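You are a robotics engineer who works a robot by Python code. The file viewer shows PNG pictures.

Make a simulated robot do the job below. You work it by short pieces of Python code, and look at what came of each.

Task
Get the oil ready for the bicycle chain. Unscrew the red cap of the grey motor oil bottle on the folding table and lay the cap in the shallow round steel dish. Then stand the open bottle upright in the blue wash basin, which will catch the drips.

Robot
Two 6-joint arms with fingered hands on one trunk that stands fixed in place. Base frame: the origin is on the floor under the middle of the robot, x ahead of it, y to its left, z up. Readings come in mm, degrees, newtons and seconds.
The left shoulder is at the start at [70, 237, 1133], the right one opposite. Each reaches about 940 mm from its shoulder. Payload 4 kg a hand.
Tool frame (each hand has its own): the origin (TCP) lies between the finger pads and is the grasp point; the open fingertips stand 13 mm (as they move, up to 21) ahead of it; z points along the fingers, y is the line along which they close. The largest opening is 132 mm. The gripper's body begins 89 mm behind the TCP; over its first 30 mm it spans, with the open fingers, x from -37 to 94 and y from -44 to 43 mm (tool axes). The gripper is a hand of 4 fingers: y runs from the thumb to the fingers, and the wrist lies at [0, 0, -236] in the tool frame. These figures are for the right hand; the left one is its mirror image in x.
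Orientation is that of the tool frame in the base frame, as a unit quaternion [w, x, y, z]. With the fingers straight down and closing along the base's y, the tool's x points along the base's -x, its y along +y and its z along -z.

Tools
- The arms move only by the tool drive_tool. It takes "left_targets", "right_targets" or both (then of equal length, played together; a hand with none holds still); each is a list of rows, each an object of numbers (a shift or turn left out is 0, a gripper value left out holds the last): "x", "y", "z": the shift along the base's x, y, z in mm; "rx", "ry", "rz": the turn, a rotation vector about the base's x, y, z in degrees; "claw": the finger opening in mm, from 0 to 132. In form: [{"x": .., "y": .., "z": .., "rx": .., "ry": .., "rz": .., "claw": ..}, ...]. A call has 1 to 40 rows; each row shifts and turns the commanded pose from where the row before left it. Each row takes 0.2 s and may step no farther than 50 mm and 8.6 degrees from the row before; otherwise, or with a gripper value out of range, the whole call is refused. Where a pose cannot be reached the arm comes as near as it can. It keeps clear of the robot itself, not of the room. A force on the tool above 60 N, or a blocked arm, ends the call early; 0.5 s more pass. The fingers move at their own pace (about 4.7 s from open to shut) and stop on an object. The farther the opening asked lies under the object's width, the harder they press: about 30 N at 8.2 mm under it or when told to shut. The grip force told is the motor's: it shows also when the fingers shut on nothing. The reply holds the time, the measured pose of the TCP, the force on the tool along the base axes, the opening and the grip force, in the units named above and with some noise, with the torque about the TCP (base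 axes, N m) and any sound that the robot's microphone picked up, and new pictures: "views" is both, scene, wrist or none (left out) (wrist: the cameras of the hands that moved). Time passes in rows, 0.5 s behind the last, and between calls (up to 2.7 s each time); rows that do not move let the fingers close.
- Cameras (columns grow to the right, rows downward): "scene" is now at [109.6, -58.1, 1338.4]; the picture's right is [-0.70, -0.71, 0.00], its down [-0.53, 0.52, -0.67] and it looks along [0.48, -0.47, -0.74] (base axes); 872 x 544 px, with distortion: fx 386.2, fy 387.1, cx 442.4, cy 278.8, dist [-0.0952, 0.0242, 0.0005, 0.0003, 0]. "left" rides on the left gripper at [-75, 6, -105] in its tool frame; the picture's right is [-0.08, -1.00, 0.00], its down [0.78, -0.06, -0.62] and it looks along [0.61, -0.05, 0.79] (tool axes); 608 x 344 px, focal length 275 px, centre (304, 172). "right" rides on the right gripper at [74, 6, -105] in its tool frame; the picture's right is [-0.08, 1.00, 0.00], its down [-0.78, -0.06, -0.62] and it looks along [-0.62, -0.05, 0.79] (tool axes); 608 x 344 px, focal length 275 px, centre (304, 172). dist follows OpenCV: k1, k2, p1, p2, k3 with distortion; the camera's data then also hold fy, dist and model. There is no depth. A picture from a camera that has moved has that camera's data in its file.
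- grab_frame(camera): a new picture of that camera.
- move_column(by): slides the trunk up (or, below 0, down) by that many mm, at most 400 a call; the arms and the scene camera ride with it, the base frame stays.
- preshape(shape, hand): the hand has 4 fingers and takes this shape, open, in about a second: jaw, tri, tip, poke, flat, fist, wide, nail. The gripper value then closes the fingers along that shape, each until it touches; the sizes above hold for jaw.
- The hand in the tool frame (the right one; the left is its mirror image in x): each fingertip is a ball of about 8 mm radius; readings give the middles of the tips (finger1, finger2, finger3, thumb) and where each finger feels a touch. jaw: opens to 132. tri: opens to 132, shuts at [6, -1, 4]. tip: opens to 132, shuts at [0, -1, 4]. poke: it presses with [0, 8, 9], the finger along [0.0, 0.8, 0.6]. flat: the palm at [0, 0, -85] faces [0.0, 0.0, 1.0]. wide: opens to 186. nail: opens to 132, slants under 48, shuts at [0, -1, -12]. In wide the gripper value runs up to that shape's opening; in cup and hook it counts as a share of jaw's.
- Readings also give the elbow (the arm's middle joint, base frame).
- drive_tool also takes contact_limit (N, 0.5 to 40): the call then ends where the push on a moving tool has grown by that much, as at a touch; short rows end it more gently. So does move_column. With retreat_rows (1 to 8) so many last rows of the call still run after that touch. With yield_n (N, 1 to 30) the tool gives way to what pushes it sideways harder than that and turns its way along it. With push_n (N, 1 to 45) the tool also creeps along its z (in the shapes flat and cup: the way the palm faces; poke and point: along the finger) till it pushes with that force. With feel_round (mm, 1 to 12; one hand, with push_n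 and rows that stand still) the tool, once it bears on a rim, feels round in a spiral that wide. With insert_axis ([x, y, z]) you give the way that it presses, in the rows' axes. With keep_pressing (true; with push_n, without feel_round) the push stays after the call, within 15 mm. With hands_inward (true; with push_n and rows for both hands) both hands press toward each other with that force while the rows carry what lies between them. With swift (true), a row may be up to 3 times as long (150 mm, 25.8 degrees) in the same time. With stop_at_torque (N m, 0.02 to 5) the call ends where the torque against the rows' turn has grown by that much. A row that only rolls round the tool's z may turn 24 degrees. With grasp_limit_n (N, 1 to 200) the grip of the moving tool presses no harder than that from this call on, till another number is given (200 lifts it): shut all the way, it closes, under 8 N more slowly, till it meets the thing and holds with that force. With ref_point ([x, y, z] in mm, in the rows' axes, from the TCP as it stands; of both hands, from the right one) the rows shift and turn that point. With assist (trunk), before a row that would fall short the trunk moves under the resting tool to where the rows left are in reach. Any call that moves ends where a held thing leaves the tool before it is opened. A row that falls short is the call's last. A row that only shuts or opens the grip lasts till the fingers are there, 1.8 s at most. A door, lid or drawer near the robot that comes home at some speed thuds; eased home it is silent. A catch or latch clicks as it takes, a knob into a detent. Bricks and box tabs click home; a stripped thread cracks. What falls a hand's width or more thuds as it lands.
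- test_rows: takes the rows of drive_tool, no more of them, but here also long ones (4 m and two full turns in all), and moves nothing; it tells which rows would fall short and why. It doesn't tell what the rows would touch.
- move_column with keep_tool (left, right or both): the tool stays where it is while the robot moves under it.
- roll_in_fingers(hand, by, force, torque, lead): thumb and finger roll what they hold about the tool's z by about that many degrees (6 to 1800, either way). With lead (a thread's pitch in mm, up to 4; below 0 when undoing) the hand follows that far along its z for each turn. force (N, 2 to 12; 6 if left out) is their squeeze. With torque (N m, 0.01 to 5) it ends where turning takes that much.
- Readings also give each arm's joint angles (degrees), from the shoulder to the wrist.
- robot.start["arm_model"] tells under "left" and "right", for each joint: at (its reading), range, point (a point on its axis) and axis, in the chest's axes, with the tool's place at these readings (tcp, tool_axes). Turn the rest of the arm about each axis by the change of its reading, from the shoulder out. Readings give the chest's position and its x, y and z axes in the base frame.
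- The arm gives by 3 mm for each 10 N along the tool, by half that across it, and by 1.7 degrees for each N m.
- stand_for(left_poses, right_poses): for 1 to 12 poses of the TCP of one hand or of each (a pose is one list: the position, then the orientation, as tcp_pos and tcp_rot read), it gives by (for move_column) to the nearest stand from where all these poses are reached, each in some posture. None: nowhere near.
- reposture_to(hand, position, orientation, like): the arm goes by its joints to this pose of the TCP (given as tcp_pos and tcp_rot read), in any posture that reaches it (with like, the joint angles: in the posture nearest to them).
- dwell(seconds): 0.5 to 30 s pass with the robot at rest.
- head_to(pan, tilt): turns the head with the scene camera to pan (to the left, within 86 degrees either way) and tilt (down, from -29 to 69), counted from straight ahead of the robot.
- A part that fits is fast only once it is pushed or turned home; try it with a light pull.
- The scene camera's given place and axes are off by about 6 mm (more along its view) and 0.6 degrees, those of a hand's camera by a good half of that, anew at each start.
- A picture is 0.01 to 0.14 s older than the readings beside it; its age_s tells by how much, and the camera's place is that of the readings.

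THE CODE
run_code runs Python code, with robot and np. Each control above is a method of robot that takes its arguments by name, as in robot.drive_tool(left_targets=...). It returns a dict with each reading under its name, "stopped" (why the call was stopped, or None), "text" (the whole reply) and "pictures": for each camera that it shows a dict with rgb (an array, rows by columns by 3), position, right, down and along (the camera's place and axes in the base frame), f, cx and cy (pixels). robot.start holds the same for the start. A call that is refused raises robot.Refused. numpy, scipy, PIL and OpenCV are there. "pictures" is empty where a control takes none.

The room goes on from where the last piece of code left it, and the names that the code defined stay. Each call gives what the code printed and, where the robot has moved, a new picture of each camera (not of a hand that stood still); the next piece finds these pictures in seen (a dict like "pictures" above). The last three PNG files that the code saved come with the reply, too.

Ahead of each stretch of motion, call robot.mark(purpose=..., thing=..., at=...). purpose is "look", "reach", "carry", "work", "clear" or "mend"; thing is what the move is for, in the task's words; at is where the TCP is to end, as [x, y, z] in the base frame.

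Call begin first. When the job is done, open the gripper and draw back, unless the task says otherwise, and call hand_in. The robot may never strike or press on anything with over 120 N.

Request:
begin()

```text
The code runs in /workdir/runs/start0.
time: 0.0
left_tcp_pos: [435.6, 369.1, 982.8]
left_tcp_rot: [0.001, 0.0, 1.0, 0.001]
left_wrist_force: [0.4, -0.2, -0.5]
left_wrist_torque: [-0.01, 0.01, 0.0]
left_width: 131.8
left_finger_force: 0.1
left_shape: jaw
left_fingertips: [[-23.0, 73.8, 4.5], [-0.2, 73.9, 4.1], [23.2, 74.2, 5.3], [0.4, -76.0, 3.8]]
left_joint angles: [-11.7, 140.2, 0.0, 121.2, 130.6, -55.7, 113.7]
left_elbow: [155.0, 463.9, 1395.2]
right_tcp_pos: [226.7, -339.0, 1113.5]
right_tcp_rot: [0.0, -0.001, 1.0, 0.0]
right_wrist_force: [-0.4, -0.1, 0.3]
right_wrist_torque: [-0.06, -0.02, -0.01]
right_width: 131.8
right_finger_force: 0.0
right_shape: jaw
right_fingertips: [[23.8, 73.6, 5.1], [0.1, 74.0, 5.9], [-22.8, 74.8, 5.1], [0.2, -74.5, 3.7]]
right_joint angles: [47.0, 108.8, 0.0, 142.2, -42.2, 106.0, 141.1]
right_elbow: [8.9, -574.0, 1236.0]
trunk travel left (down, up): [-615.0, 325.0]
chest position: [0.3, 1.3, 1132.8]
chest axes: [[1.0, 0.0001, -0.0002], [-0.0001, 1.0, 0.0], [0.0002, 0.0, 1.0]]
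head pan, tilt: [-44.4, 47.6]
at 0 s; pictures: scene, right, left
```

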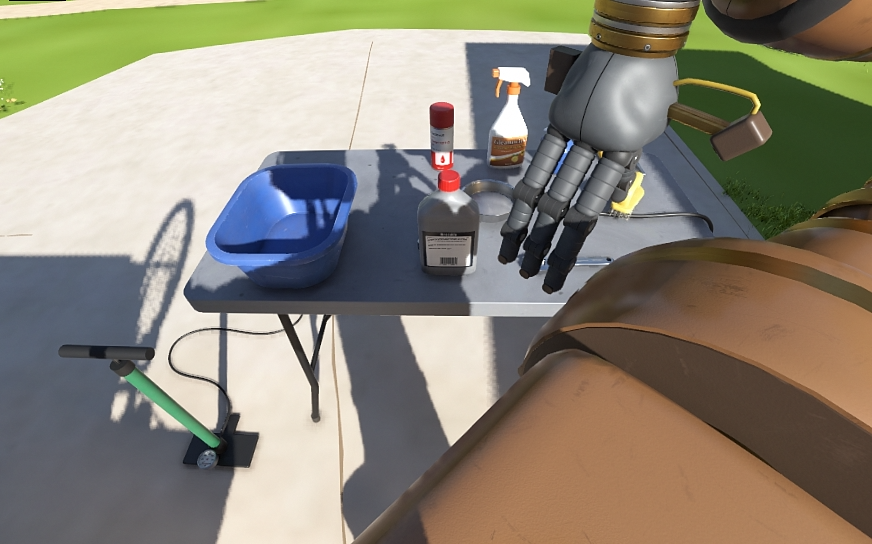

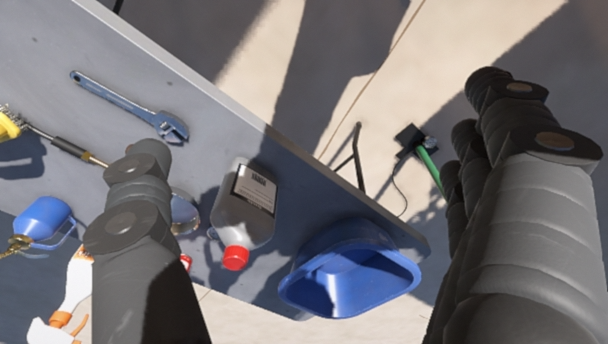

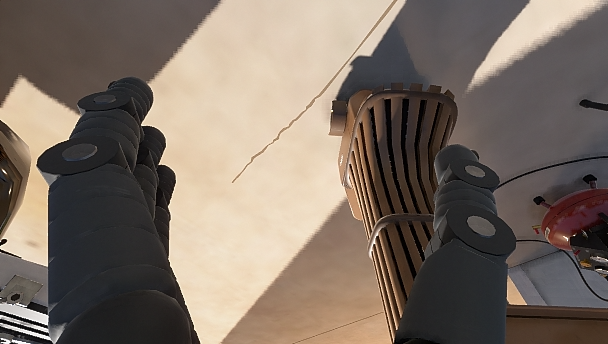

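```python
import json
from PIL import Image
s=robot.start
for k,v in s.items():
    if k not in('pictures','text'): print(k, v)
for k,p in s['pictures'].items():
    print(k,{a:b for a,b in p.items() if a!='rgb'},p['rgb'].shape)
def crop(p,box,sc,name):
    im=Image.fromarray(p['rgb'] if isinstance(p,dict) else p).crop(box)
    im=im.resize((int(im.width*sc),int(im.height*sc)),Image.LANCZOS); im.save(name)
P0=s['pictures']
crop(P0['scene'],(390,50,690,330),4,'a.png')
crop(P0['right'],(140,130,440,344),4,'b.png')
crop(P0['scene'],(170,130,400,330),5,'c.png')
```

```text
stopped None
time 0.0
left_tcp_pos [435.6, 369.1, 982.8]
left_tcp_rot [0.001, 0.0, 1.0, 0.001]
left_wrist_force [0.4, -0.2, -0.5]
left_wrist_torque [-0.01, 0.01, 0.0]
left_width 131.8
left_finger_force 0.1
left_shape jaw
left_fingertips [[-23.0, 73.8, 4.5], [-0.2, 73.9, 4.1], [23.2, 74.2, 5.3], [0.4, -76.0, 3.8]]
left_joint angles [-11.7, 140.2, 0.0, 121.2, 130.6, -55.7, 113.7]
left_elbow [155.0, 463.9, 1395.2]
right_tcp_pos [226.7, -339.0, 1113.5]
right_tcp_rot [0.0, -0.001, 1.0, 0.0]
right_wrist_force [-0.4, -0.1, 0.3]
right_wrist_torque [-0.06, -0.02, -0.01]
right_width 131.8
right_finger_force 0.0
right_shape jaw
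right_fingertips [[23.8, 73.6, 5.1], [0.1, 74.0, 5.9], [-22.8, 74.8, 5.1], [0.2, -74.5, 3.7]]
right_joint angles [47.0, 108.8, 0.0, 142.2, -42.2, 106.0, 141.1]
right_elbow [8.9, -574.0, 1236.0]
trunk travel left (down, up) [-615.0, 325.0]
chest position [0.3, 1.3, 1132.8]
chest axes [[1.0, 0.0001, -0.0002], [-0.0001, 1.0, 0.0], [0.0002, 0.0, 1.0]]
head pan, tilt [-44.4, 47.6]
arm_model {'left': {'at': [-11.72, 140.16, 0.0, 121.24, 130.59, -55.69, 113.72], 'range': [[-66.0, 170.0], [-23.0, 147.0], [0.0, 0.0], [2.0, 144.0], [-164.0, 164.0], [-115.0, 115.0], [-172.0, 172.0]], 'point': [[69.7, 163.8, 0.3], [69.7, 236.7, 0.3], [86.5, 305.6, 81.1], [156.2, 466.3, 263.4], [258.9, 447.1, 218.6], [434.7, 370.0, 87.7], [434.7, 370.0, 32.7]], 'axis': [[0.0, -1.0, 0.0], [0.9792, 0.0, -0.203], [0.0, 0.0, 0.0], [-0.13, 0.7678, -0.6273], [-0.7564, 0.3322, 0.5634], [-0.4022, -0.9156, -0.0001], [-0.0002, 0.0, 1.0]], 'slides': [False, False, False, False, False, False, False], 'tcp': [434.7, 370.0, -148.6], 'tool_axes': [[-1.0, -0.0001, -0.0002], [-0.0001, 1.0, 0.0], [0.0002, 0.0, -1.0]]}, 'right': {'at': [47.03, 108.76, 0.0, 142.21, -42.2, 105.96, 141.07], 'range': [[-66.0, 170.0], [-23.0, 147.0], [0.0, 0.0], [2.0, 144.0], [-164.0, 164.0], [-115.0, 115.0], [-172.0, 172.0]], 'point': [[69.7, -163.8, 0.3], [69.7, -236.7, 0.3], [44.4, -338.5, 23.8], [6.7, -576.1, 101.7], [85.0, -512.4, 154.1], [225.2, -338.6, 218.0], [225.3, -338.6, 163.0]], 'axis': [[0.0, -1.0, 0.0], [-0.6815, 0.0, -0.7318], [0.0, 0.0, 0.0], [-0.693, 0.3216, 0.6453], [0.6036, 0.7482, 0.2753], [-0.7782, 0.628, -0.0007], [0.0007, -0.0001, -1.0]], 'slides': [False, False, False, False, False, False, False], 'tcp': [225.4, -338.7, -18.3], 'tool_axes': [[-1.0, -0.0004, -0.0007], [-0.0004, 1.0, -0.0001], [0.0007, -0.0001, -1.0]]}}
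scene {'position': array([ 109.6,  -58.1, 1338.4]), 'right': array([-6.993e-01, -7.149e-01,  2.000e-04]), 'down': array([-0.5283,  0.5166, -0.6738]), 'along': array([ 0.4816, -0.4712, -0.7389]), 'f': 386.2, 'cx': 442.4, 'cy': 278.8, 'fy': 387.1, 'dist': array([-0.0952,  0.0242,  0.0005,  0.0003,  0.    ]), 'model': 'radial', 'age_s': 0.115} (544, 872, 3)
right {'position': array([ 150.6, -333. , 1219. ]), 'right': array([0.0765, 0.997 , 0.0023]), 'down': array([ 0.7854, -0.0616,  0.6158]), 'along': array([ 0.6142, -0.0453, -0.7878]), 'f': 274.6, 'cx': 304.0, 'cy': 172.0, 'age_s': 0.095} (344, 608, 3)
left {'position': array([ 509.5,  375.7, 1087.3]), 'right': array([ 7.590e-02, -9.971e-01, -7.000e-04]), 'down': array([-0.7851, -0.0602,  0.6164]), 'along': array([-0.6146, -0.0462, -0.7875]), 'f': 274.6, 'cx': 304.0, 'cy': 172.0, 'age_s': 0.113} (344, 608, 3)
at 0 s; pictures: a.png, b.png, c.png
```

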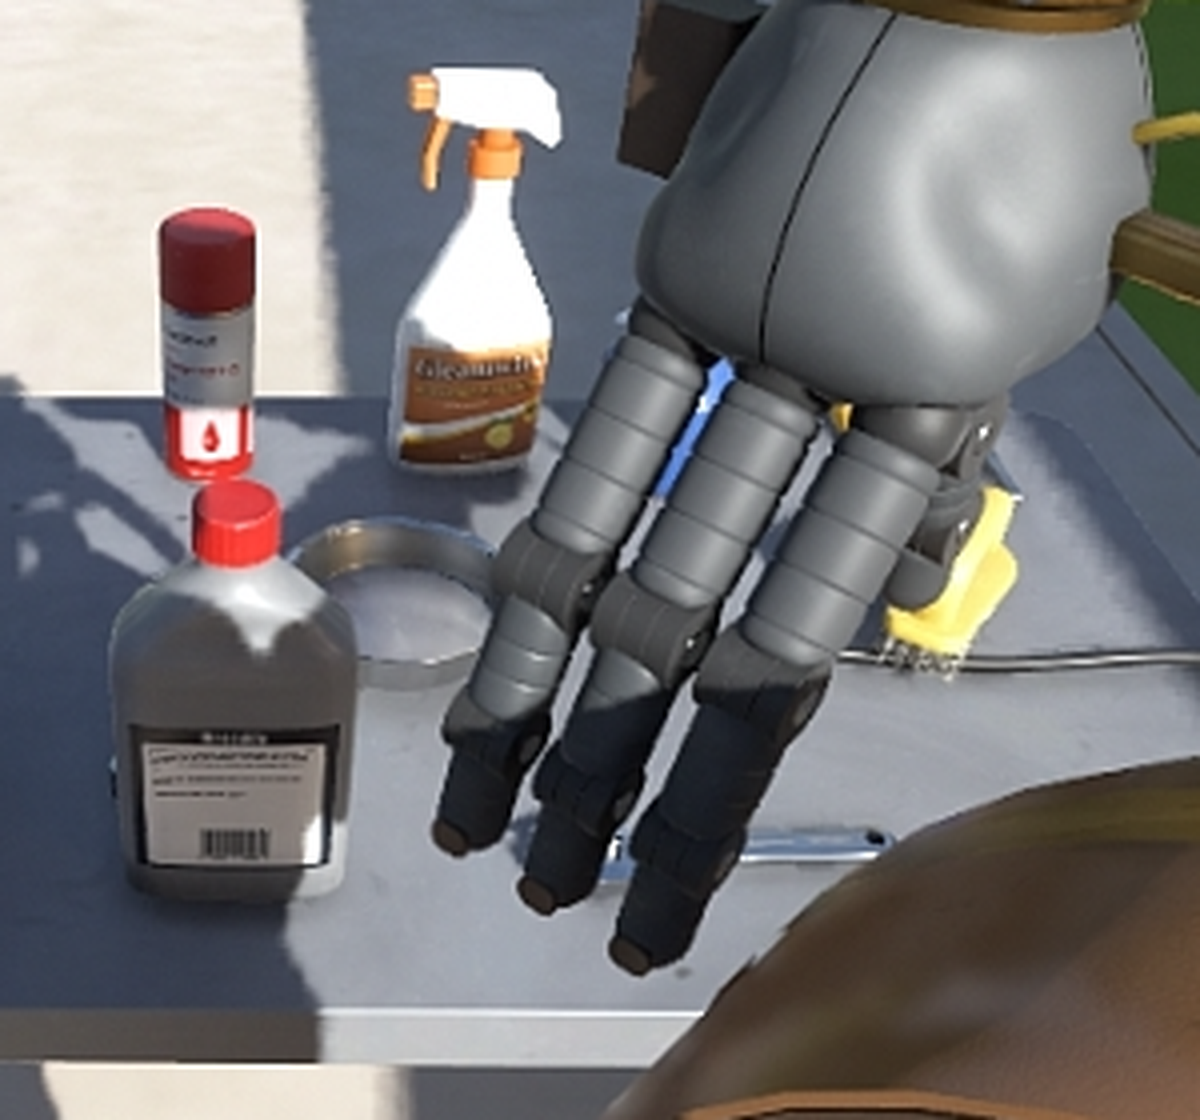

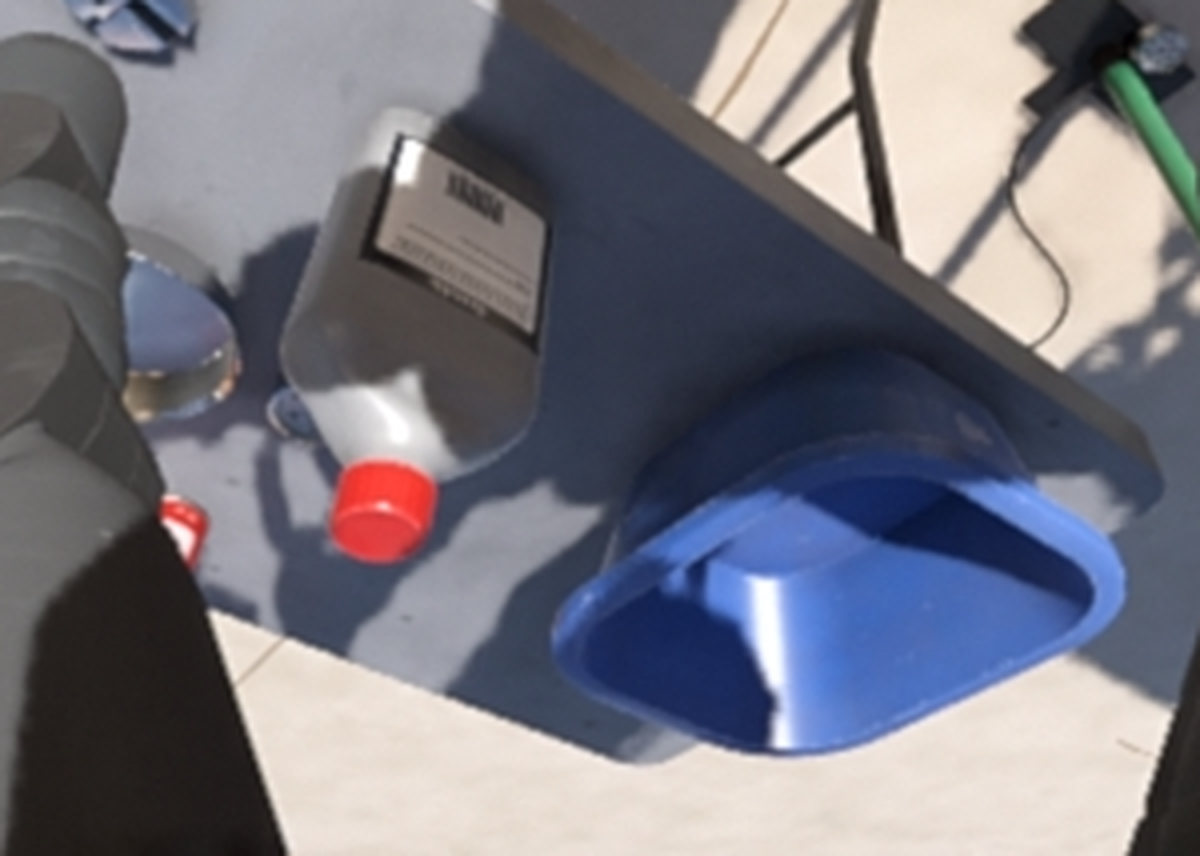

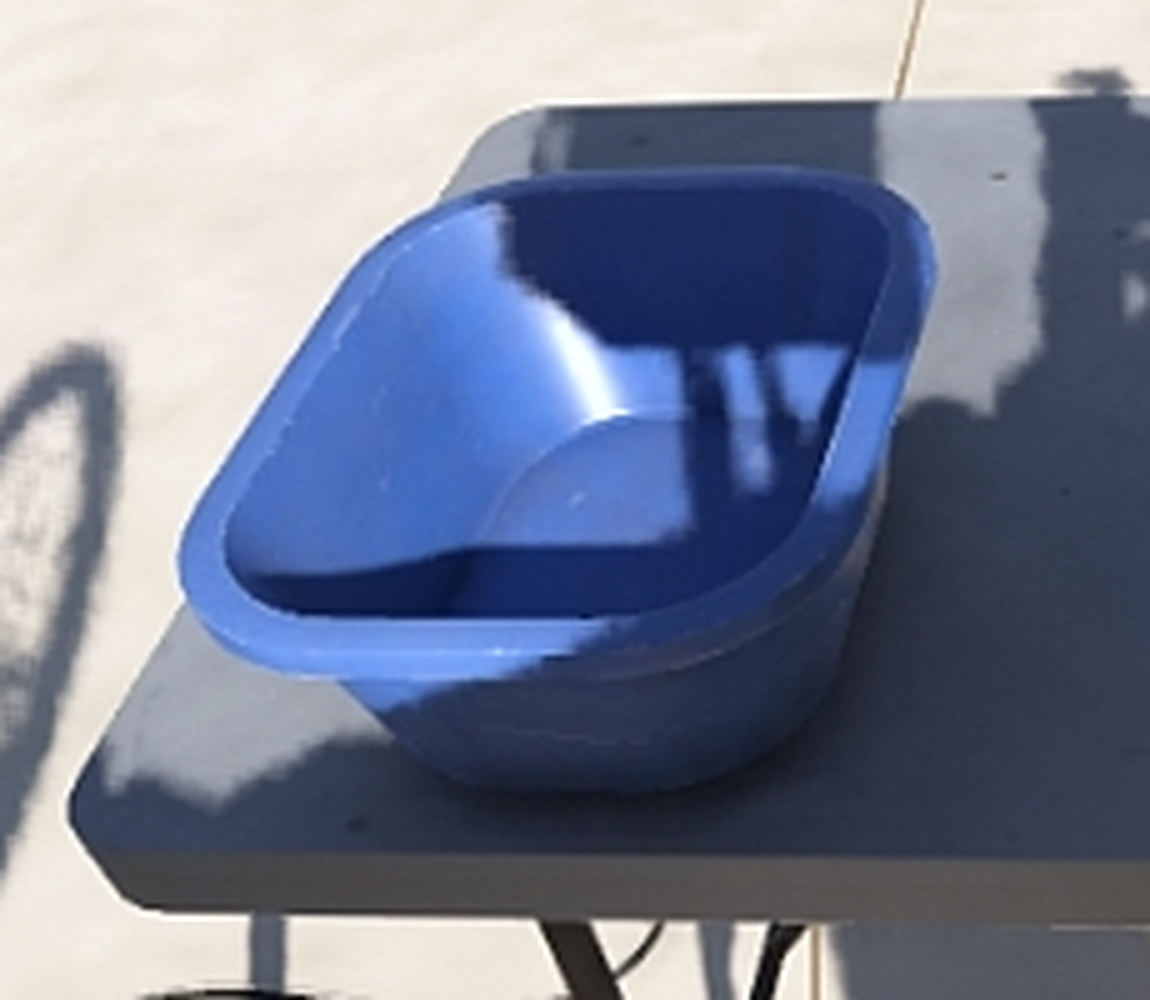

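```python
import cv2
from scipy.spatial.transform import Rotation as R
np.set_printoptions(precision=1,suppress=True,linewidth=150)
def ray(p,u,v):
    if 'dist' in p:
        K=np.array([[p['f'],0,p['cx']],[0,p['fy'],p['cy']],[0,0,1]])
        x,y=cv2.undistortPoints(np.array([[[u,v]]],float),K,np.array(p['dist']))[0,0]
    else: x=(u-p['cx'])/p['f'];y=(v-p['cy'])/p['f']
    d=x*np.array(p['right'])+y*np.array(p['down'])+np.array(p['along'])
    return np.array(p['position'],float),d/np.linalg.norm(d)
def proj(p,X):
    X=np.atleast_2d(X)-np.array(p['position'])
    c=np.c_[X@p['right'],X@p['down'],X@p['along']]
    if 'dist' in p:
        K=np.array([[p['f'],0,p['cx']],[0,p['fy'],p['cy']],[0,0,1]])
        return cv2.projectPoints(c.astype(float),np.zeros(3),np.zeros(3),K,np.array(p['dist']))[0][:,0]
    return np.c_[c[:,0]/c[:,2]*p['f']+p['cx'],c[:,1]/c[:,2]*p['f']+p['cy']]
def tri(*rs):
    A=np.zeros((3,3));b=np.zeros(3)
    for o,d in rs:
        M=np.eye(3)-np.outer(d,d);A+=M;b+=M@o
    X=np.linalg.solve(A,b)
    return X,[round(float(np.linalg.norm(np.cross(X-o,d))),1) for o,d in rs]
def onz(r,z):
    o,d=r;return o+d*(z-o[2])/d[2]
S=P0['scene'];Rr=P0['right']
a=lambda x,y:ray(S,390+x/4-.5,50+y/4-.5)
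b=lambda x,y:ray(Rr,140+x/4-.5,130+y/4-.5)
c=lambda x,y:ray(S,170+x/5-.5,130+y/5-.5)
print('captop',tri(a(237,503),b(380,532)))
print('lab BR',tri(a(322,862),b(405,137)))
print('lab BL',tri(a(150,863),b(545,222)))
print('lab TL',tri(a(142,743),b(532,333)))
print('lab TR',tri(a(325,743),b(376,245)))
print('wrench hole',tri(a(876,838),ray(Rr,77,77)))
print('spot',tri(c(357,824),b(1054,423)))
print('spot2',tri(c(998,177),b(407,618)))
print('corner',tri(c(70,805),b(1163,490)))
```

```text
captop (array([ 513. , -468. ,  970.9]), [0.3, 0.3])
lab BR (array([ 463. , -482. ,  778.4]), [0.4, 0.4])
lab BL (array([ 525.6, -420.9,  775.8]), [0.6, 0.6])
lab TL (array([ 528. , -421.2,  854.4]), [0.3, 0.3])
lab TR (array([ 465.9, -481.6,  856. ]), [0.0, 0.0])
wrench hole (array([ 273.9, -710.4,  772.7]), [1.0, 1.0])
spot (array([ 760.7, -110.5,  740.4]), [0.1, 0.1])
spot2 (array([ 966.3, -598.4,  741.7]), [0.4, 0.4])
corner (array([847.4, -22.1, 743.7]), [5.5, 5.5])
at 0 s; pictures: none, as the robot has not moved
```

```python
ZT=741
print('table edge',[onz(c(x,y),ZT) for x,y in [(130,850),(1100,858),(550,103),(1100,97)]], onz(a(690,1012),ZT))
print('table edge R',onz(b(500,5),ZT),onz(b(1140,470),ZT))
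print('bottle base',[onz(a(x,y),ZT) for x,y in [(128,880),(160,897),(310,897),(345,880)]])
print('bottle base R',[onz(b(x,y),ZT) for x,y in [(380,115),(410,107),(530,172),(550,205)]])
print('cap L/R',onz(a(193,503),970),onz(a(281,503),970))
print('cap R',onz(b(331,530),970),onz(b(429,535),970),onz(b(380,563),970))
print('can base',onz(a(210,478),ZT),'spray base',onz(a(460,472),ZT))
for z in (760,770,780):
    print(z,'dish',[onz(a(x,y),z) for x,y in [(380,519),(400,660),(290,565),(490,548)]],[onz(b(x,y),z) for x,y in [(240,360),(150,420),(135,252)]])
# ortho images
def ortho(p,z,x0=250,x1=1100,y0=-900,y1=50,st=1):
    xs=np.arange(x1,x0,-st);ys=np.arange(y1,y0,-st)
    X,Y=np.meshgrid(xs,ys,indexing='ij')
    uv=proj(p,np.c_[X.ravel(),Y.ravel(),np.full(X.size,z)]).reshape(X.shape+(2,)).astype(np.float32)
    im=cv2.remap(np.ascontiguousarray(p['rgb']),uv[...,0],uv[...,1],cv2.INTER_CUBIC)
    for x in range(int(np.ceil(x0/100)*100),x1,100):
        r=int((x1-x)/st);cv2.line(im,(0,r),(im.shape[1],r),(0,255,0),1);cv2.putText(im,str(x),(2,r-2),0,.4,(255,255,0),1)
    for y in range(int(np.ceil(y0/100)*100),y1,100):
        r=int((y1-y)/st);cv2.line(im,(r,0),(r,im.shape[0]),(0,255,0),1);cv2.putText(im,str(y),(r+2,12),0,.4,(255,255,0),1)
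    return im
Image.fromarray(ortho(S,870)).save('a.png');Image.fromarray(ortho(Rr,870)).save('b.png');Image.fromarray(ortho(Rr,741)).save('c.png')
```

```text
table edge [array([815.4, -33.1, 741. ]), array([ 529.8, -321.7,  741. ]), array([1243.9, -454.9,  741. ]), array([ 998.1, -699.8,  741. ])] [ 286.  -565.4  741. ]
table edge R [ 414.  -430.4  741. ] [816.9 -42.9 741. ]
bottle base [array([ 549.5, -425.9,  741. ]), array([ 528.4, -429.6,  741. ]), array([ 472.9, -486.5,  741. ]), array([ 468.3, -509. ,  741. ])]
bottle base R [array([ 474.7, -504.9,  741. ]), array([ 470.9, -487.9,  741. ]), array([ 519.1, -431.2,  741. ]), array([ 543.6, -423.4,  741. ])]
cap L/R [ 527.6 -455.8  970. ] [ 501.2 -483.   970. ]
cap R [ 510.9 -486.8  970. ] [ 517.2 -449.7  970. ] [ 534.5 -473.1  970. ]
can base [ 802.4 -734.2  741. ] spray base [ 683.3 -869.4  741. ]
760 dish [array([ 664.9, -758.8,  760. ]), array([ 556.6, -653.5,  760. ]), array([ 670.2, -677.1,  760. ]), array([ 592.5, -785.5,  760. ])] [array([ 635.7, -625.9,  760. ]), array([ 686.6, -701.2,  760. ]), array([ 543.8, -657.1,  760. ])]
770 dish [array([ 655.3, -746.7,  770. ]), array([ 548.8, -643.2,  770. ]), array([ 660.5, -666.4,  770. ]), array([ 584.2, -773. ,  770. ])] [array([ 625.1, -619.6,  770. ]), array([ 675. , -693.2,  770. ]), array([ 535.2, -650.1,  770. ])]
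780 dish [array([ 645.7, -734.6,  780. ]), array([ 541.1, -632.9,  780. ]), array([ 650.8, -655.7,  780. ]), array([ 575.8, -760.4,  780. ])] [array([ 614.6, -613.2,  780. ]), array([ 663.3, -685.2,  780. ]), array([ 526.7, -643. ,  780. ])]
at 0 s; pictures: a.png, b.png, c.png
```

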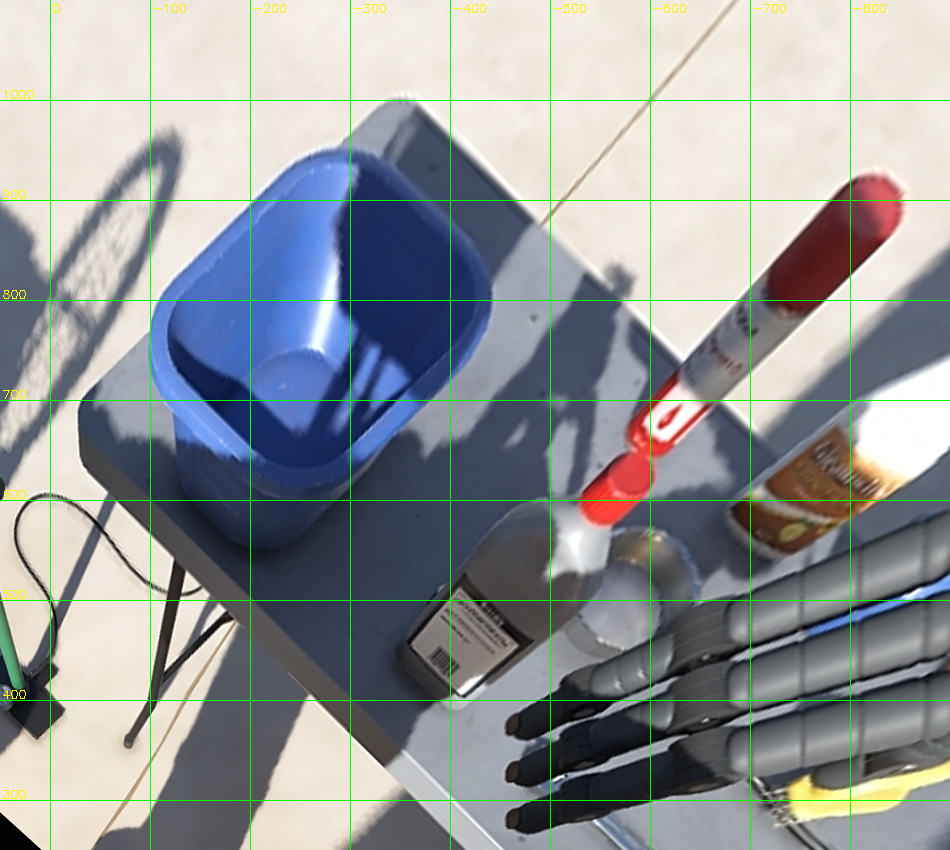

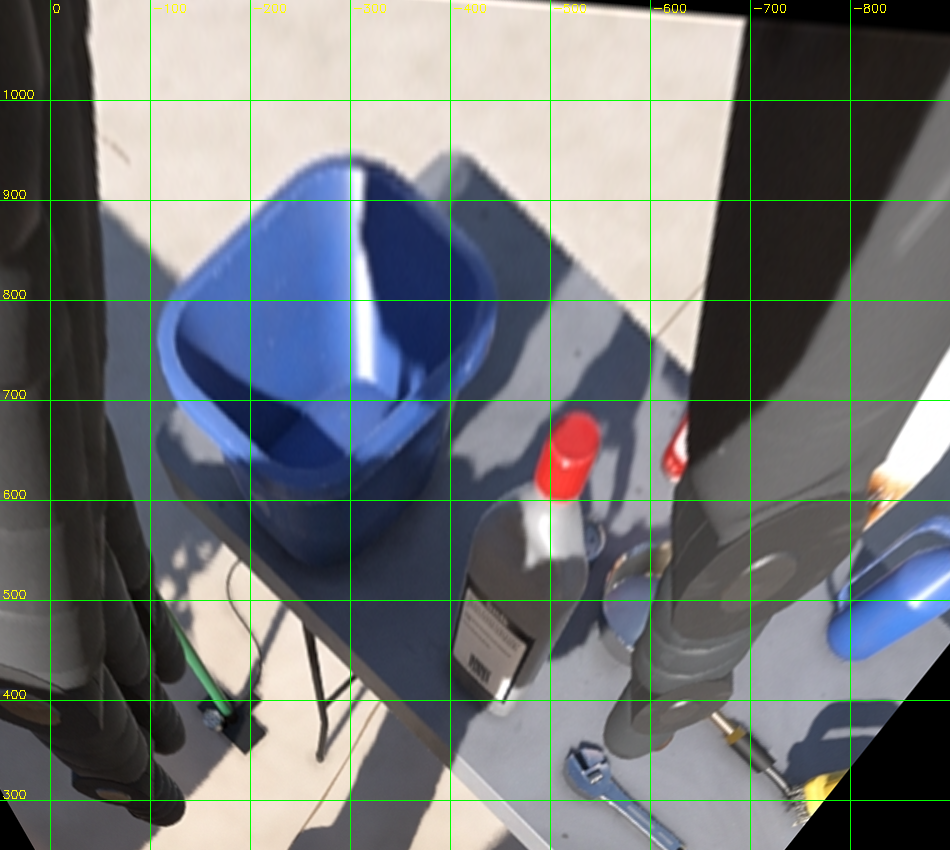

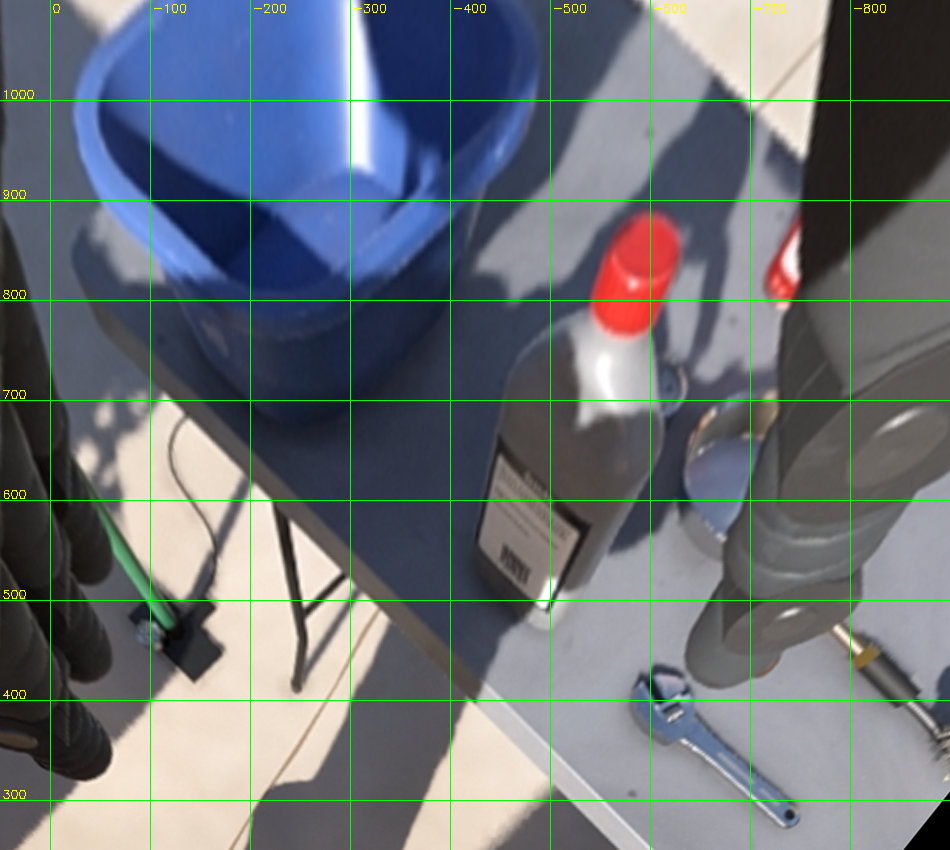

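```python
from scipy.optimize import least_squares
AM=s['arm_model']
def fk(h,q,chest=np.array([0.3,0,1132.8]),pts=False):
    m=AM[h];Rm=np.eye(3);t=np.zeros(3);out=[]
    for i in range(7):
        p=np.array(m['point'][i]);ax=np.array(m['axis'][i])
        out.append(Rm@p+t+chest)
        if np.linalg.norm(ax)<.5: continue
        Ri=R.from_rotvec(ax/np.linalg.norm(ax)*np.radians(q[i]-m['at'][i])).as_matrix()
        t=t+Rm@(p-Ri@p);Rm=Rm@Ri
    P=Rm@np.array(m['tcp'])+t+chest;O=Rm@np.array(m['tool_axes']).T
    return (P,O,out) if pts else (P,O)
IDX=[0,1,3,4,5,6]
def ik(h,P,O,q0,cz=1132.8):
    rg=np.array(AM[h]['range'])[IDX]
    def f(x):
        q=np.zeros(7);q[IDX]=x;p,o=fk(h,q,np.array([0.3,0,cz]))
        return np.r_[p-P,R.from_matrix(o@O.T).as_rotvec()*300]
    r=least_squares(f,np.clip(np.array(q0,float)[IDX],rg[:,0]+.01,rg[:,1]-.01),bounds=(rg[:,0],rg[:,1]))
    q=np.zeros(7);q[IDX]=r.x;return q,np.linalg.norm(r.fun)
def ikall(h,P,O,cz=1132.8,n=25):
    rg=np.array(AM[h]['range']);rs=np.random.RandomState(0);sol=[]
    for i in range(n):
        q,e=ik(h,P,O,rs.uniform(rg[:,0],rg[:,1]),cz)
        if e<1 and not any(np.abs(q-x).max()<2 for x in sol): sol.append(q)
    return sol
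def quat(O):
    x,y,z,w=R.from_matrix(O).as_quat();return [float(w),float(x),float(y),float(z)]
def mat(q): return R.from_quat([q[1],q[2],q[3],q[0]]).as_matrix()
D0=np.diag([-1.,1,-1])
def Rz(a): return R.from_euler('z',a,degrees=True).as_matrix()
def down(yaw): return Rz(yaw)@D0
def side(az,pitch,xdown=True):
    a_,p_=np.radians([az,pitch]);z=np.array([np.cos(a_)*np.cos(p_),np.sin(a_)*np.cos(p_),-np.sin(p_)])
    y=np.array([-np.sin(a_),np.cos(a_),0])*(1 if xdown else -1);return np.c_[np.cross(y,z),y,z]
for nm,P,O in [('L at bottle',[513,-468,850],side(-60,0)),('L at bottle2',[513,-440,850],side(-90,0)),('L basin30',[760,-220,885],side(-75,30)),('L basin20',[760,-235,885],side(-75,20)),('L air',[560,-130,900],side(-75,20))]:
    r=robot.stand_for(left_poses=[P+quat(O)]);print(nm,r['text'],ikall('left',np.array(P),O))
for nm,P,O in [('R cap',[513,-468,962],down(0)),('R air',[560,-150,1020],down(0)),('R dish',[590,-680,762],down(0)),('R basin',[755,-255,950],down(0))]:
    r=robot.stand_for(right_poses=[P+quat(O)]);print(nm,r['text'],ikall('right',np.array(P),O))
```

```text
L at bottle by: None []
L at bottle2 by: None []
L basin30 by: None [array([  67.5,  -22.1,    0. ,   20.7, -133.5,   59.6, -160.5]), array([ 67.6, -22.1,   0. ,  20.8,  46.5, -59.6,  19.5]), array([  77.4,  -21.7,    0. ,    2. , -125.1,   53.4, -169.1])]
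L basin20 by: None [array([ 69.8, -21.6,   0. ,  10.2,  64. , -52.9,   4.4])]
L air by: -500.0 []
R cap by: 0.0 [array([-25.1, 136.9,   0. ,  98.6, -46.4,  58.8,  96.9]), array([-25.1, 136.9,   0. ,  98.6, 133.6, -58.8, -83.1])]
R air by: None []
R dish by: None [array([  59.1,   40.7,    0. ,   25.7, -160.4,   91.2,   54. ]), array([  59.2,   40.7,    0. ,   25.6,   19.5,  -91.2, -126. ])]
R basin by: None [array([  77.7,    1.6,    0. ,   34.3,    0.4, -112. ,  -91.4])]
at 0 s; pictures: scene
```

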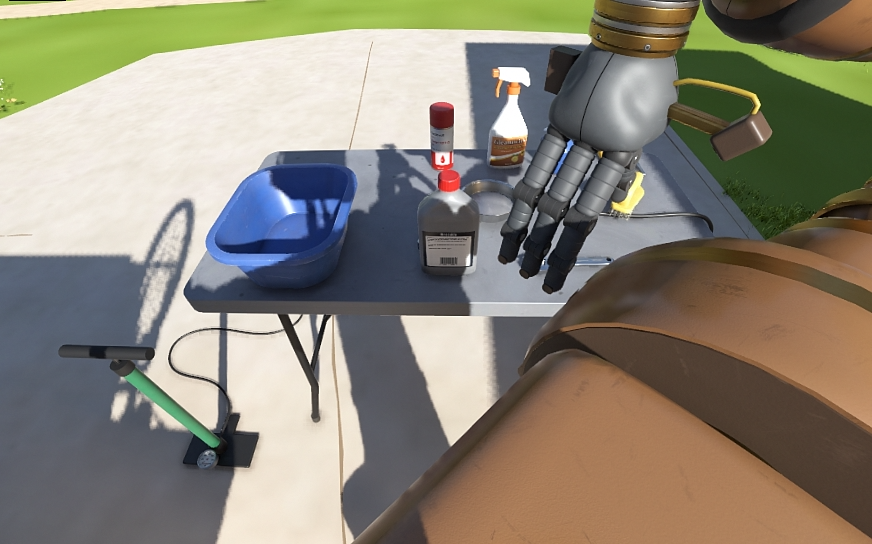

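```python
cur={'left':(np.array(s['left_tcp_pos']),mat(s['left_tcp_rot'])),'right':(np.array(s['right_tcp_pos']),mat(s['right_tcp_rot']))}
def row(P0_,O0,P1,O1,claw=None):
    d=np.array(P1,float)-P0_;rv=np.degrees(R.from_matrix(O1@O0.T).as_rotvec())
    r=dict(x=float(d[0]),y=float(d[1]),z=float(d[2]),rx=float(rv[0]),ry=float(rv[1]),rz=float(rv[2]))
    if claw is not None:r['claw']=float(claw)
    return r
def test(h,poses):
    P,O=cur[h];rows=[]
    for p,o in poses:
        rows.append(row(P,O,p,o));P,O=np.array(p,float),o
    r=robot.test_rows(**{h+'_targets':rows});return r
r=test('right',[([513,-468,1020],down(0)),([513,-468,962],down(0)),([590,-680,900],down(0)),([590,-680,762],down(0))]);print(r)
print(test('right',[([513,-468,1020],down(0)),([755,-255,950],down(0))])['text'])
print(test('left',[([760,-220,885],side(-75,30))])['text'])
print(test('left',[([513,-468,850],side(-60,0))])['text'])
print(test('left',[([500,0,900],side(-75,0))])['text'])
```

```text
{'stopped': None, 'text': 'right hand would fall short: row 4 (row 4: joint 1 at its end (1 is at the shoulder); short by 116.0 mm and 0.0 degrees; another posture of the arm reaches the last pose; with assist the robot looks for a place from which the rows are in reach)\nright fingertips at the last pose, as now bent (base frame): [[566.0, -606.0, 757.0], [589.0, -606.0, 757.0], [612.0, -606.0, 757.0], [589.0, -755.0, 758.0]]', 'right hand would fall short': 'row 4 (row 4: joint 1 at its end (1 is at the shoulder); short by 116.0 mm and 0.0 degrees; another posture of the arm reaches the last pose; with assist the robot looks for a place from which the rows are in reach)', 'right fingertips at the last pose, as now bent (base frame)': [[566.0, -606.0, 757.0], [589.0, -606.0, 757.0], [612.0, -606.0, 757.0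], [589.0, -755.0, 758.0]], 'pictures': {}}
right hand would fall short: row 2 (row 2: joint 2 at its end (1 is at the shoulder); short by 287.0 mm and 0.0 degrees; another posture of the arm reaches the last pose; with assist the robot looks for a place from which the rows are in reach)
right fingertips at the last pose, as now bent (base frame): [[731.0, -181.0, 945.0], [754.0, -181.0, 945.0], [777.0, -181.0, 945.0], [754.0, -330.0, 946.0]]
left hand would fall short: row 1 (row 1: joint 2 at its end (1 is at the shoulder); short by 645.0 mm and 89.0 degrees; another posture of the arm reaches the last pose; with assist the robot looks for a place from which the rows are in reach)
left fingertips at the last pose, as now bent (base frame): [[835.0, -215.0, 903.0], [832.0, -204.0, 883.0], [829.0, -193.0, 863.0], [687.0, -242.0, 884.0]]
left hand would fall short: row 1 (row 1: joint 2 at its end (1 is at the shoulder); short by 805.0 mm and 99.0 degrees; no clear posture reaches the last pose from here; with assist the robot looks for a place from which the rows are in reach)
left fingertips at the last pose, as now bent (base frame): [[579.0, -435.0, 874.0], [579.0, -435.0, 851.0], [579.0, -435.0, 828.0], [448.0, -508.0, 851.0]]
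left hand would fall short: row 1 (row 1: joint 2 at its end (1 is at the shoulder); short by 140.0 mm and 40.0 degrees; another posture of the arm reaches the last pose; with assist the robot looks for a place from which the rows are in reach)
left fingertips at the last pose, as now bent (base frame): [[572.0, 15.0, 924.0], [572.0, 15.0, 901.0], [572.0, 15.0, 878.0], [427.0, -23.0, 901.0]]
at 0 s; pictures: scene
```

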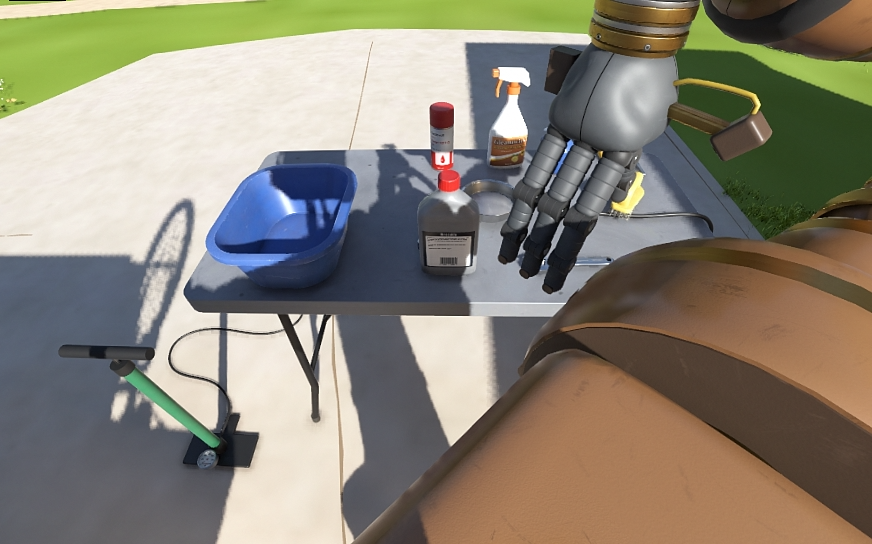

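```python
def avg(cam,n=6):
    ps=[robot.grab_frame(camera=cam)['pictures'][cam] for i in range(n)]
    p=dict(ps[-1]);p['rgb']=np.mean([q['rgb'].astype(float) for q in ps],0).round().astype(np.uint8);return p
S0=avg('scene');R0=avg('right');L0=avg('left',3)
U=np.array([1,-1,0])/2**.5;V=np.array([1,1,0])/2**.5;Z=np.array([0,0,1.])
def rrect(c,az,hu,hv,r,z,n=8):
    pts=[]
    for k,(su,sv) in enumerate([(1,1),(-1,1),(-1,-1),(1,-1)]):
        for t in np.linspace(k*90,k*90+90,n):
            pts.append([su*(hu-r)+r*np.cos(np.radians(t)),sv*(hv-r)+r*np.sin(np.radians(t)),0])
    pts.append(pts[0])
    return np.array(pts)@Rz(az).T+np.array([c[0],c[1],z])
def circ(c,r,z): return rrect(c,0,r,r,r,z)
def overlay(p,curves,box,sc,name,gam=1.0):
    rgb=(255*(p['rgb']/255.)**gam).astype(np.uint8)
    im=np.array(Image.fromarray(rgb).crop(box).resize(((box[2]-box[0])*sc,(box[3]-box[1])*sc),Image.LANCZOS))
    for C in curves:
        uv=(proj(p,C)+.5-np.array(box[:2]))*sc
        cv2.polylines(im,[np.round(uv*16).astype(np.int32)],False,(0,255,0),1,cv2.LINE_AA,4)
    Image.fromarray(im).save(name);return im
B=np.array([513.5,-469])
cv=[circ(B,19,970),circ(B,19,944),rrect(B,-45.5,26,58,18,742),rrect(B,-45.5,26,58,18,900)]
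BA=np.array([785,-272])
cv+=[rrect(BA,-45,182,146,85,870),rrect(BA,-45,165,129,68,870),rrect(BA,-45,130,95,50,745)]
cv+=[circ([602,-694],74,772),circ([602,-694],70,743)]
overlay(S0,cv,(400,150,540,290),7,'a.png',.7);overlay(R0,cv,(150,140,430,330),4,'b.png',.7);overlay(S0,cv,(190,150,380,300),6,'c.png',.7);
```

```text
at 0 s; pictures: a.png, b.png, c.png
```

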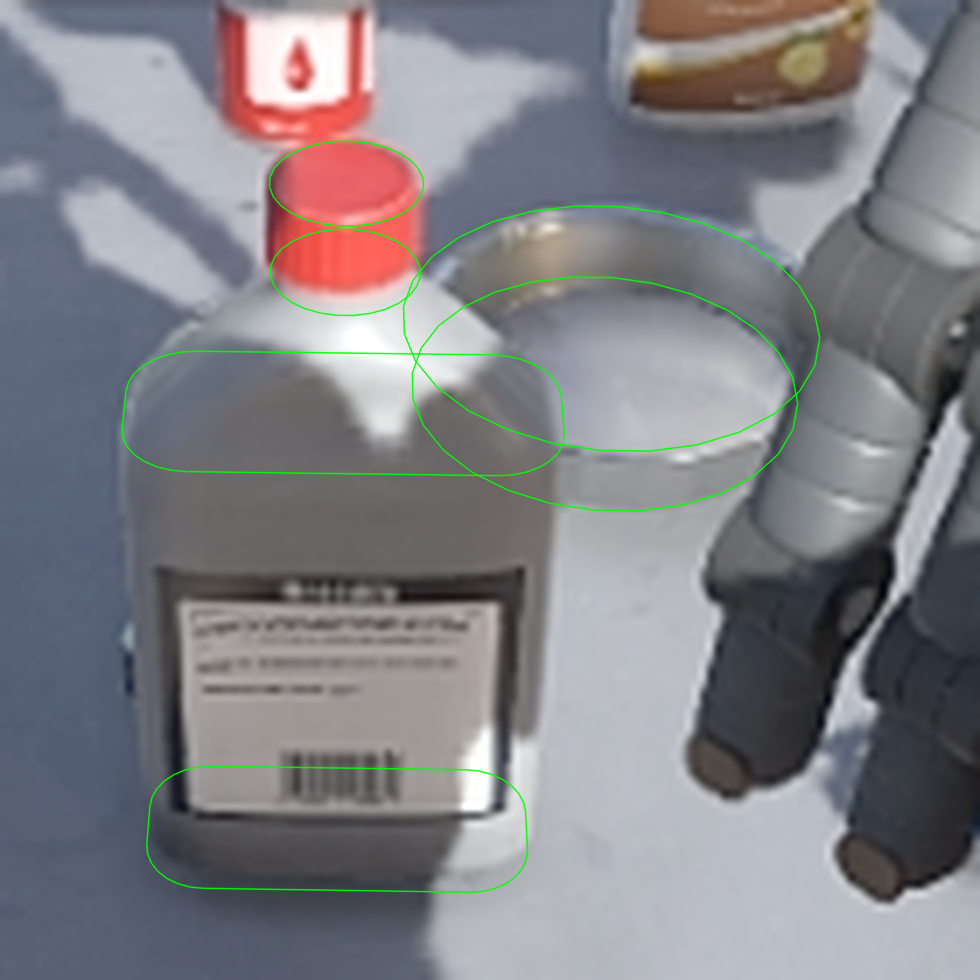

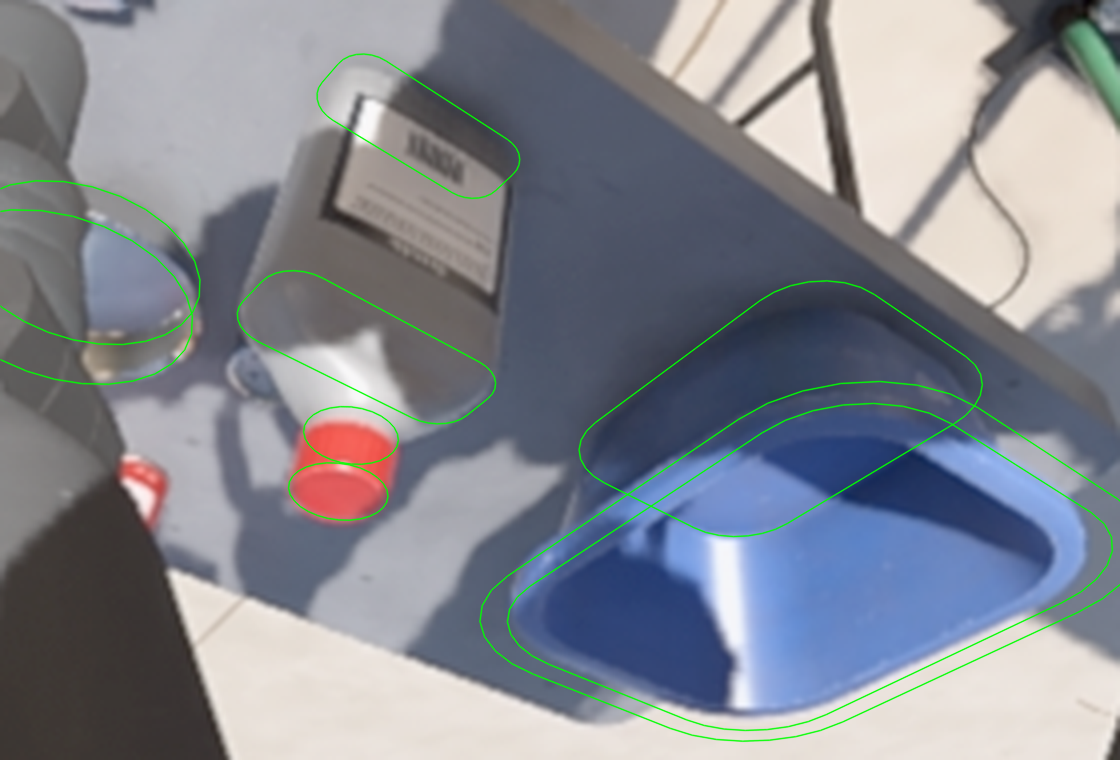

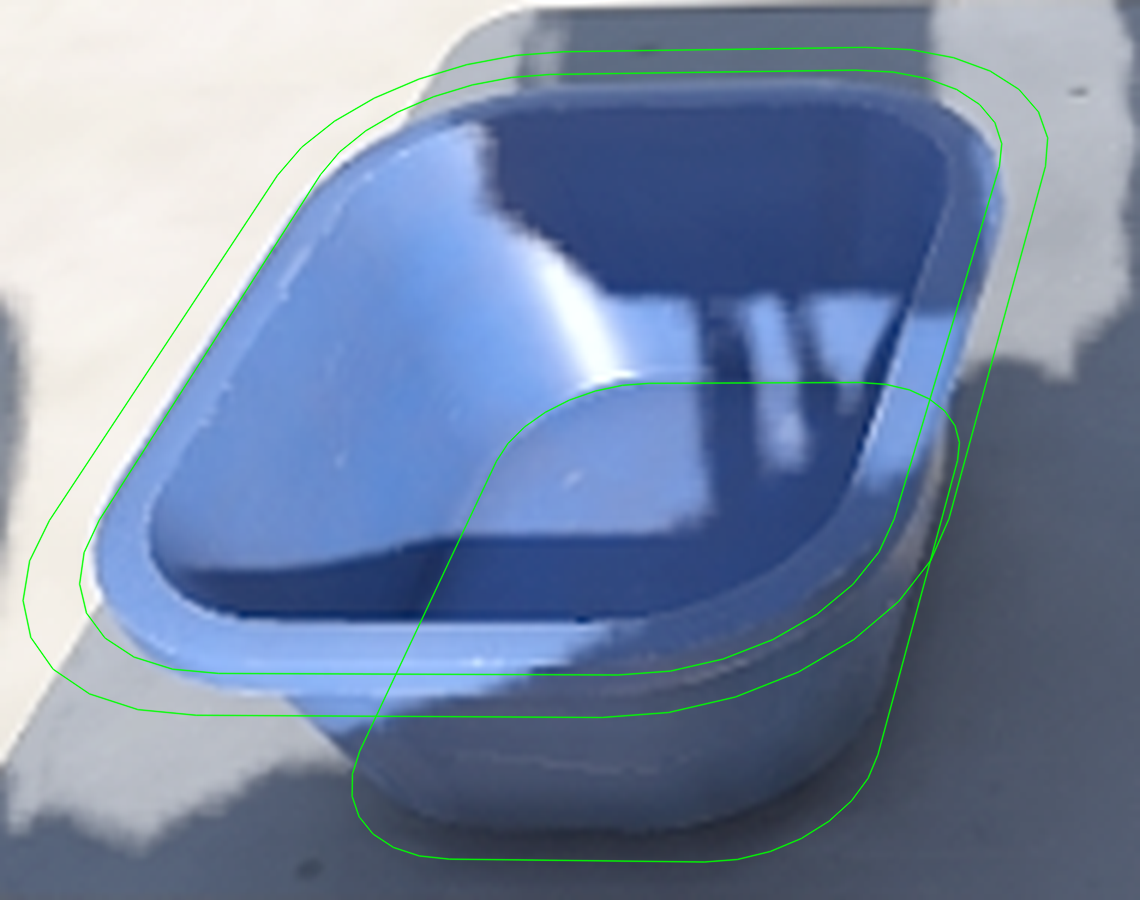

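```python
cS=lambda x,y:ray(S0,190+x/6-.5,150+y/6-.5)
bR=lambda x,y:ray(R0,150+x/4-.5,140+y/4-.5)
aS=lambda x,y:ray(S0,400+x/7-.5,150+y/7-.5)
inner=[cS(*p) for p in [(150,545),(175,595),(250,620),(580,622),(700,603),(800,548),(858,470),(910,300),(950,180),(920,125),(820,100),(560,105),(470,120),(370,175),(290,280),(170,480)]]+[bR(*p) for p in [(1055,555),(1030,510),(930,445),(860,428),(770,452),(640,530),(560,590),(545,625),(600,670),(720,708),(830,690),(1020,600)]]
def sd(P,c,az,hu,hv,r):
    q=(P-np.array([c[0],c[1],0]))@Rz(az);d=np.abs(q[:,:2])-[hu-r,hv-r]
    return np.linalg.norm(np.maximum(d,0),axis=1)+np.minimum(d.max(1),0)-r
f=lambda x:sd(np.array([onz(r,x[6]) for r in inner]),x[:2],*x[2:6])
r=least_squares(f,[785,-272,-45,145,110,60,870]);print(r.x,r.fun);BF=r.x
dish=[aS(*p) for p in [(600,209),(520,220),(450,262),(720,228),(785,270),(570,453),(680,460),(770,432)]]+[bR(*p) for p in [(95,215),(160,255),(198,320),(165,368),(105,380)]]
f=lambda x:np.linalg.norm(np.array([onz(r,x[3])[:2] for r in dish])-x[:2],axis=1)-x[2]
r=least_squares(f,[602,-694,74,770]);print(r.x,r.fun);DF=r.x
cv=[circ(B,19.3,970),circ(B,19.3,951),rrect(B,-45.5,25,57,18,744),rrect(B,-45.5,25,57,18,890)]
cv+=[rrect(BF,*BF[2:]),rrect(BF,BF[2],120,88,50,745),circ(DF,DF[2],DF[3]),circ(DF,DF[2]-3,742)]
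overlay(S0,cv,(400,150,540,290),7,'a.png',.7);overlay(R0,cv,(150,140,430,330),4,'b.png',.7);overlay(S0,cv,(190,150,380,300),6,'c.png',.7);
```

```text
[ 795.  -274.6  -45.1  147.7  114.3   70.2  862.8] [ 1.4  1.7 -1.5 -3.  -1.7 -0.7  0.8 -0.2  1.2  1.9 -0.9 -2.4 -0.2 -0.6  1.8  0.2 -1.8  0.2  2.6  4.  -1.7  1.  -3.5 -0.4  4.5 -1.5 -1.9  0.8]
[ 587.  -681.9   73.   782.9] [ 0.9  0.7 -2.3  1.2 -2.1  0.6  1.4  0.2 -0.2 -2.   0.6  1.  -0.3]
at 0 s; pictures: a.png, b.png, c.png
```

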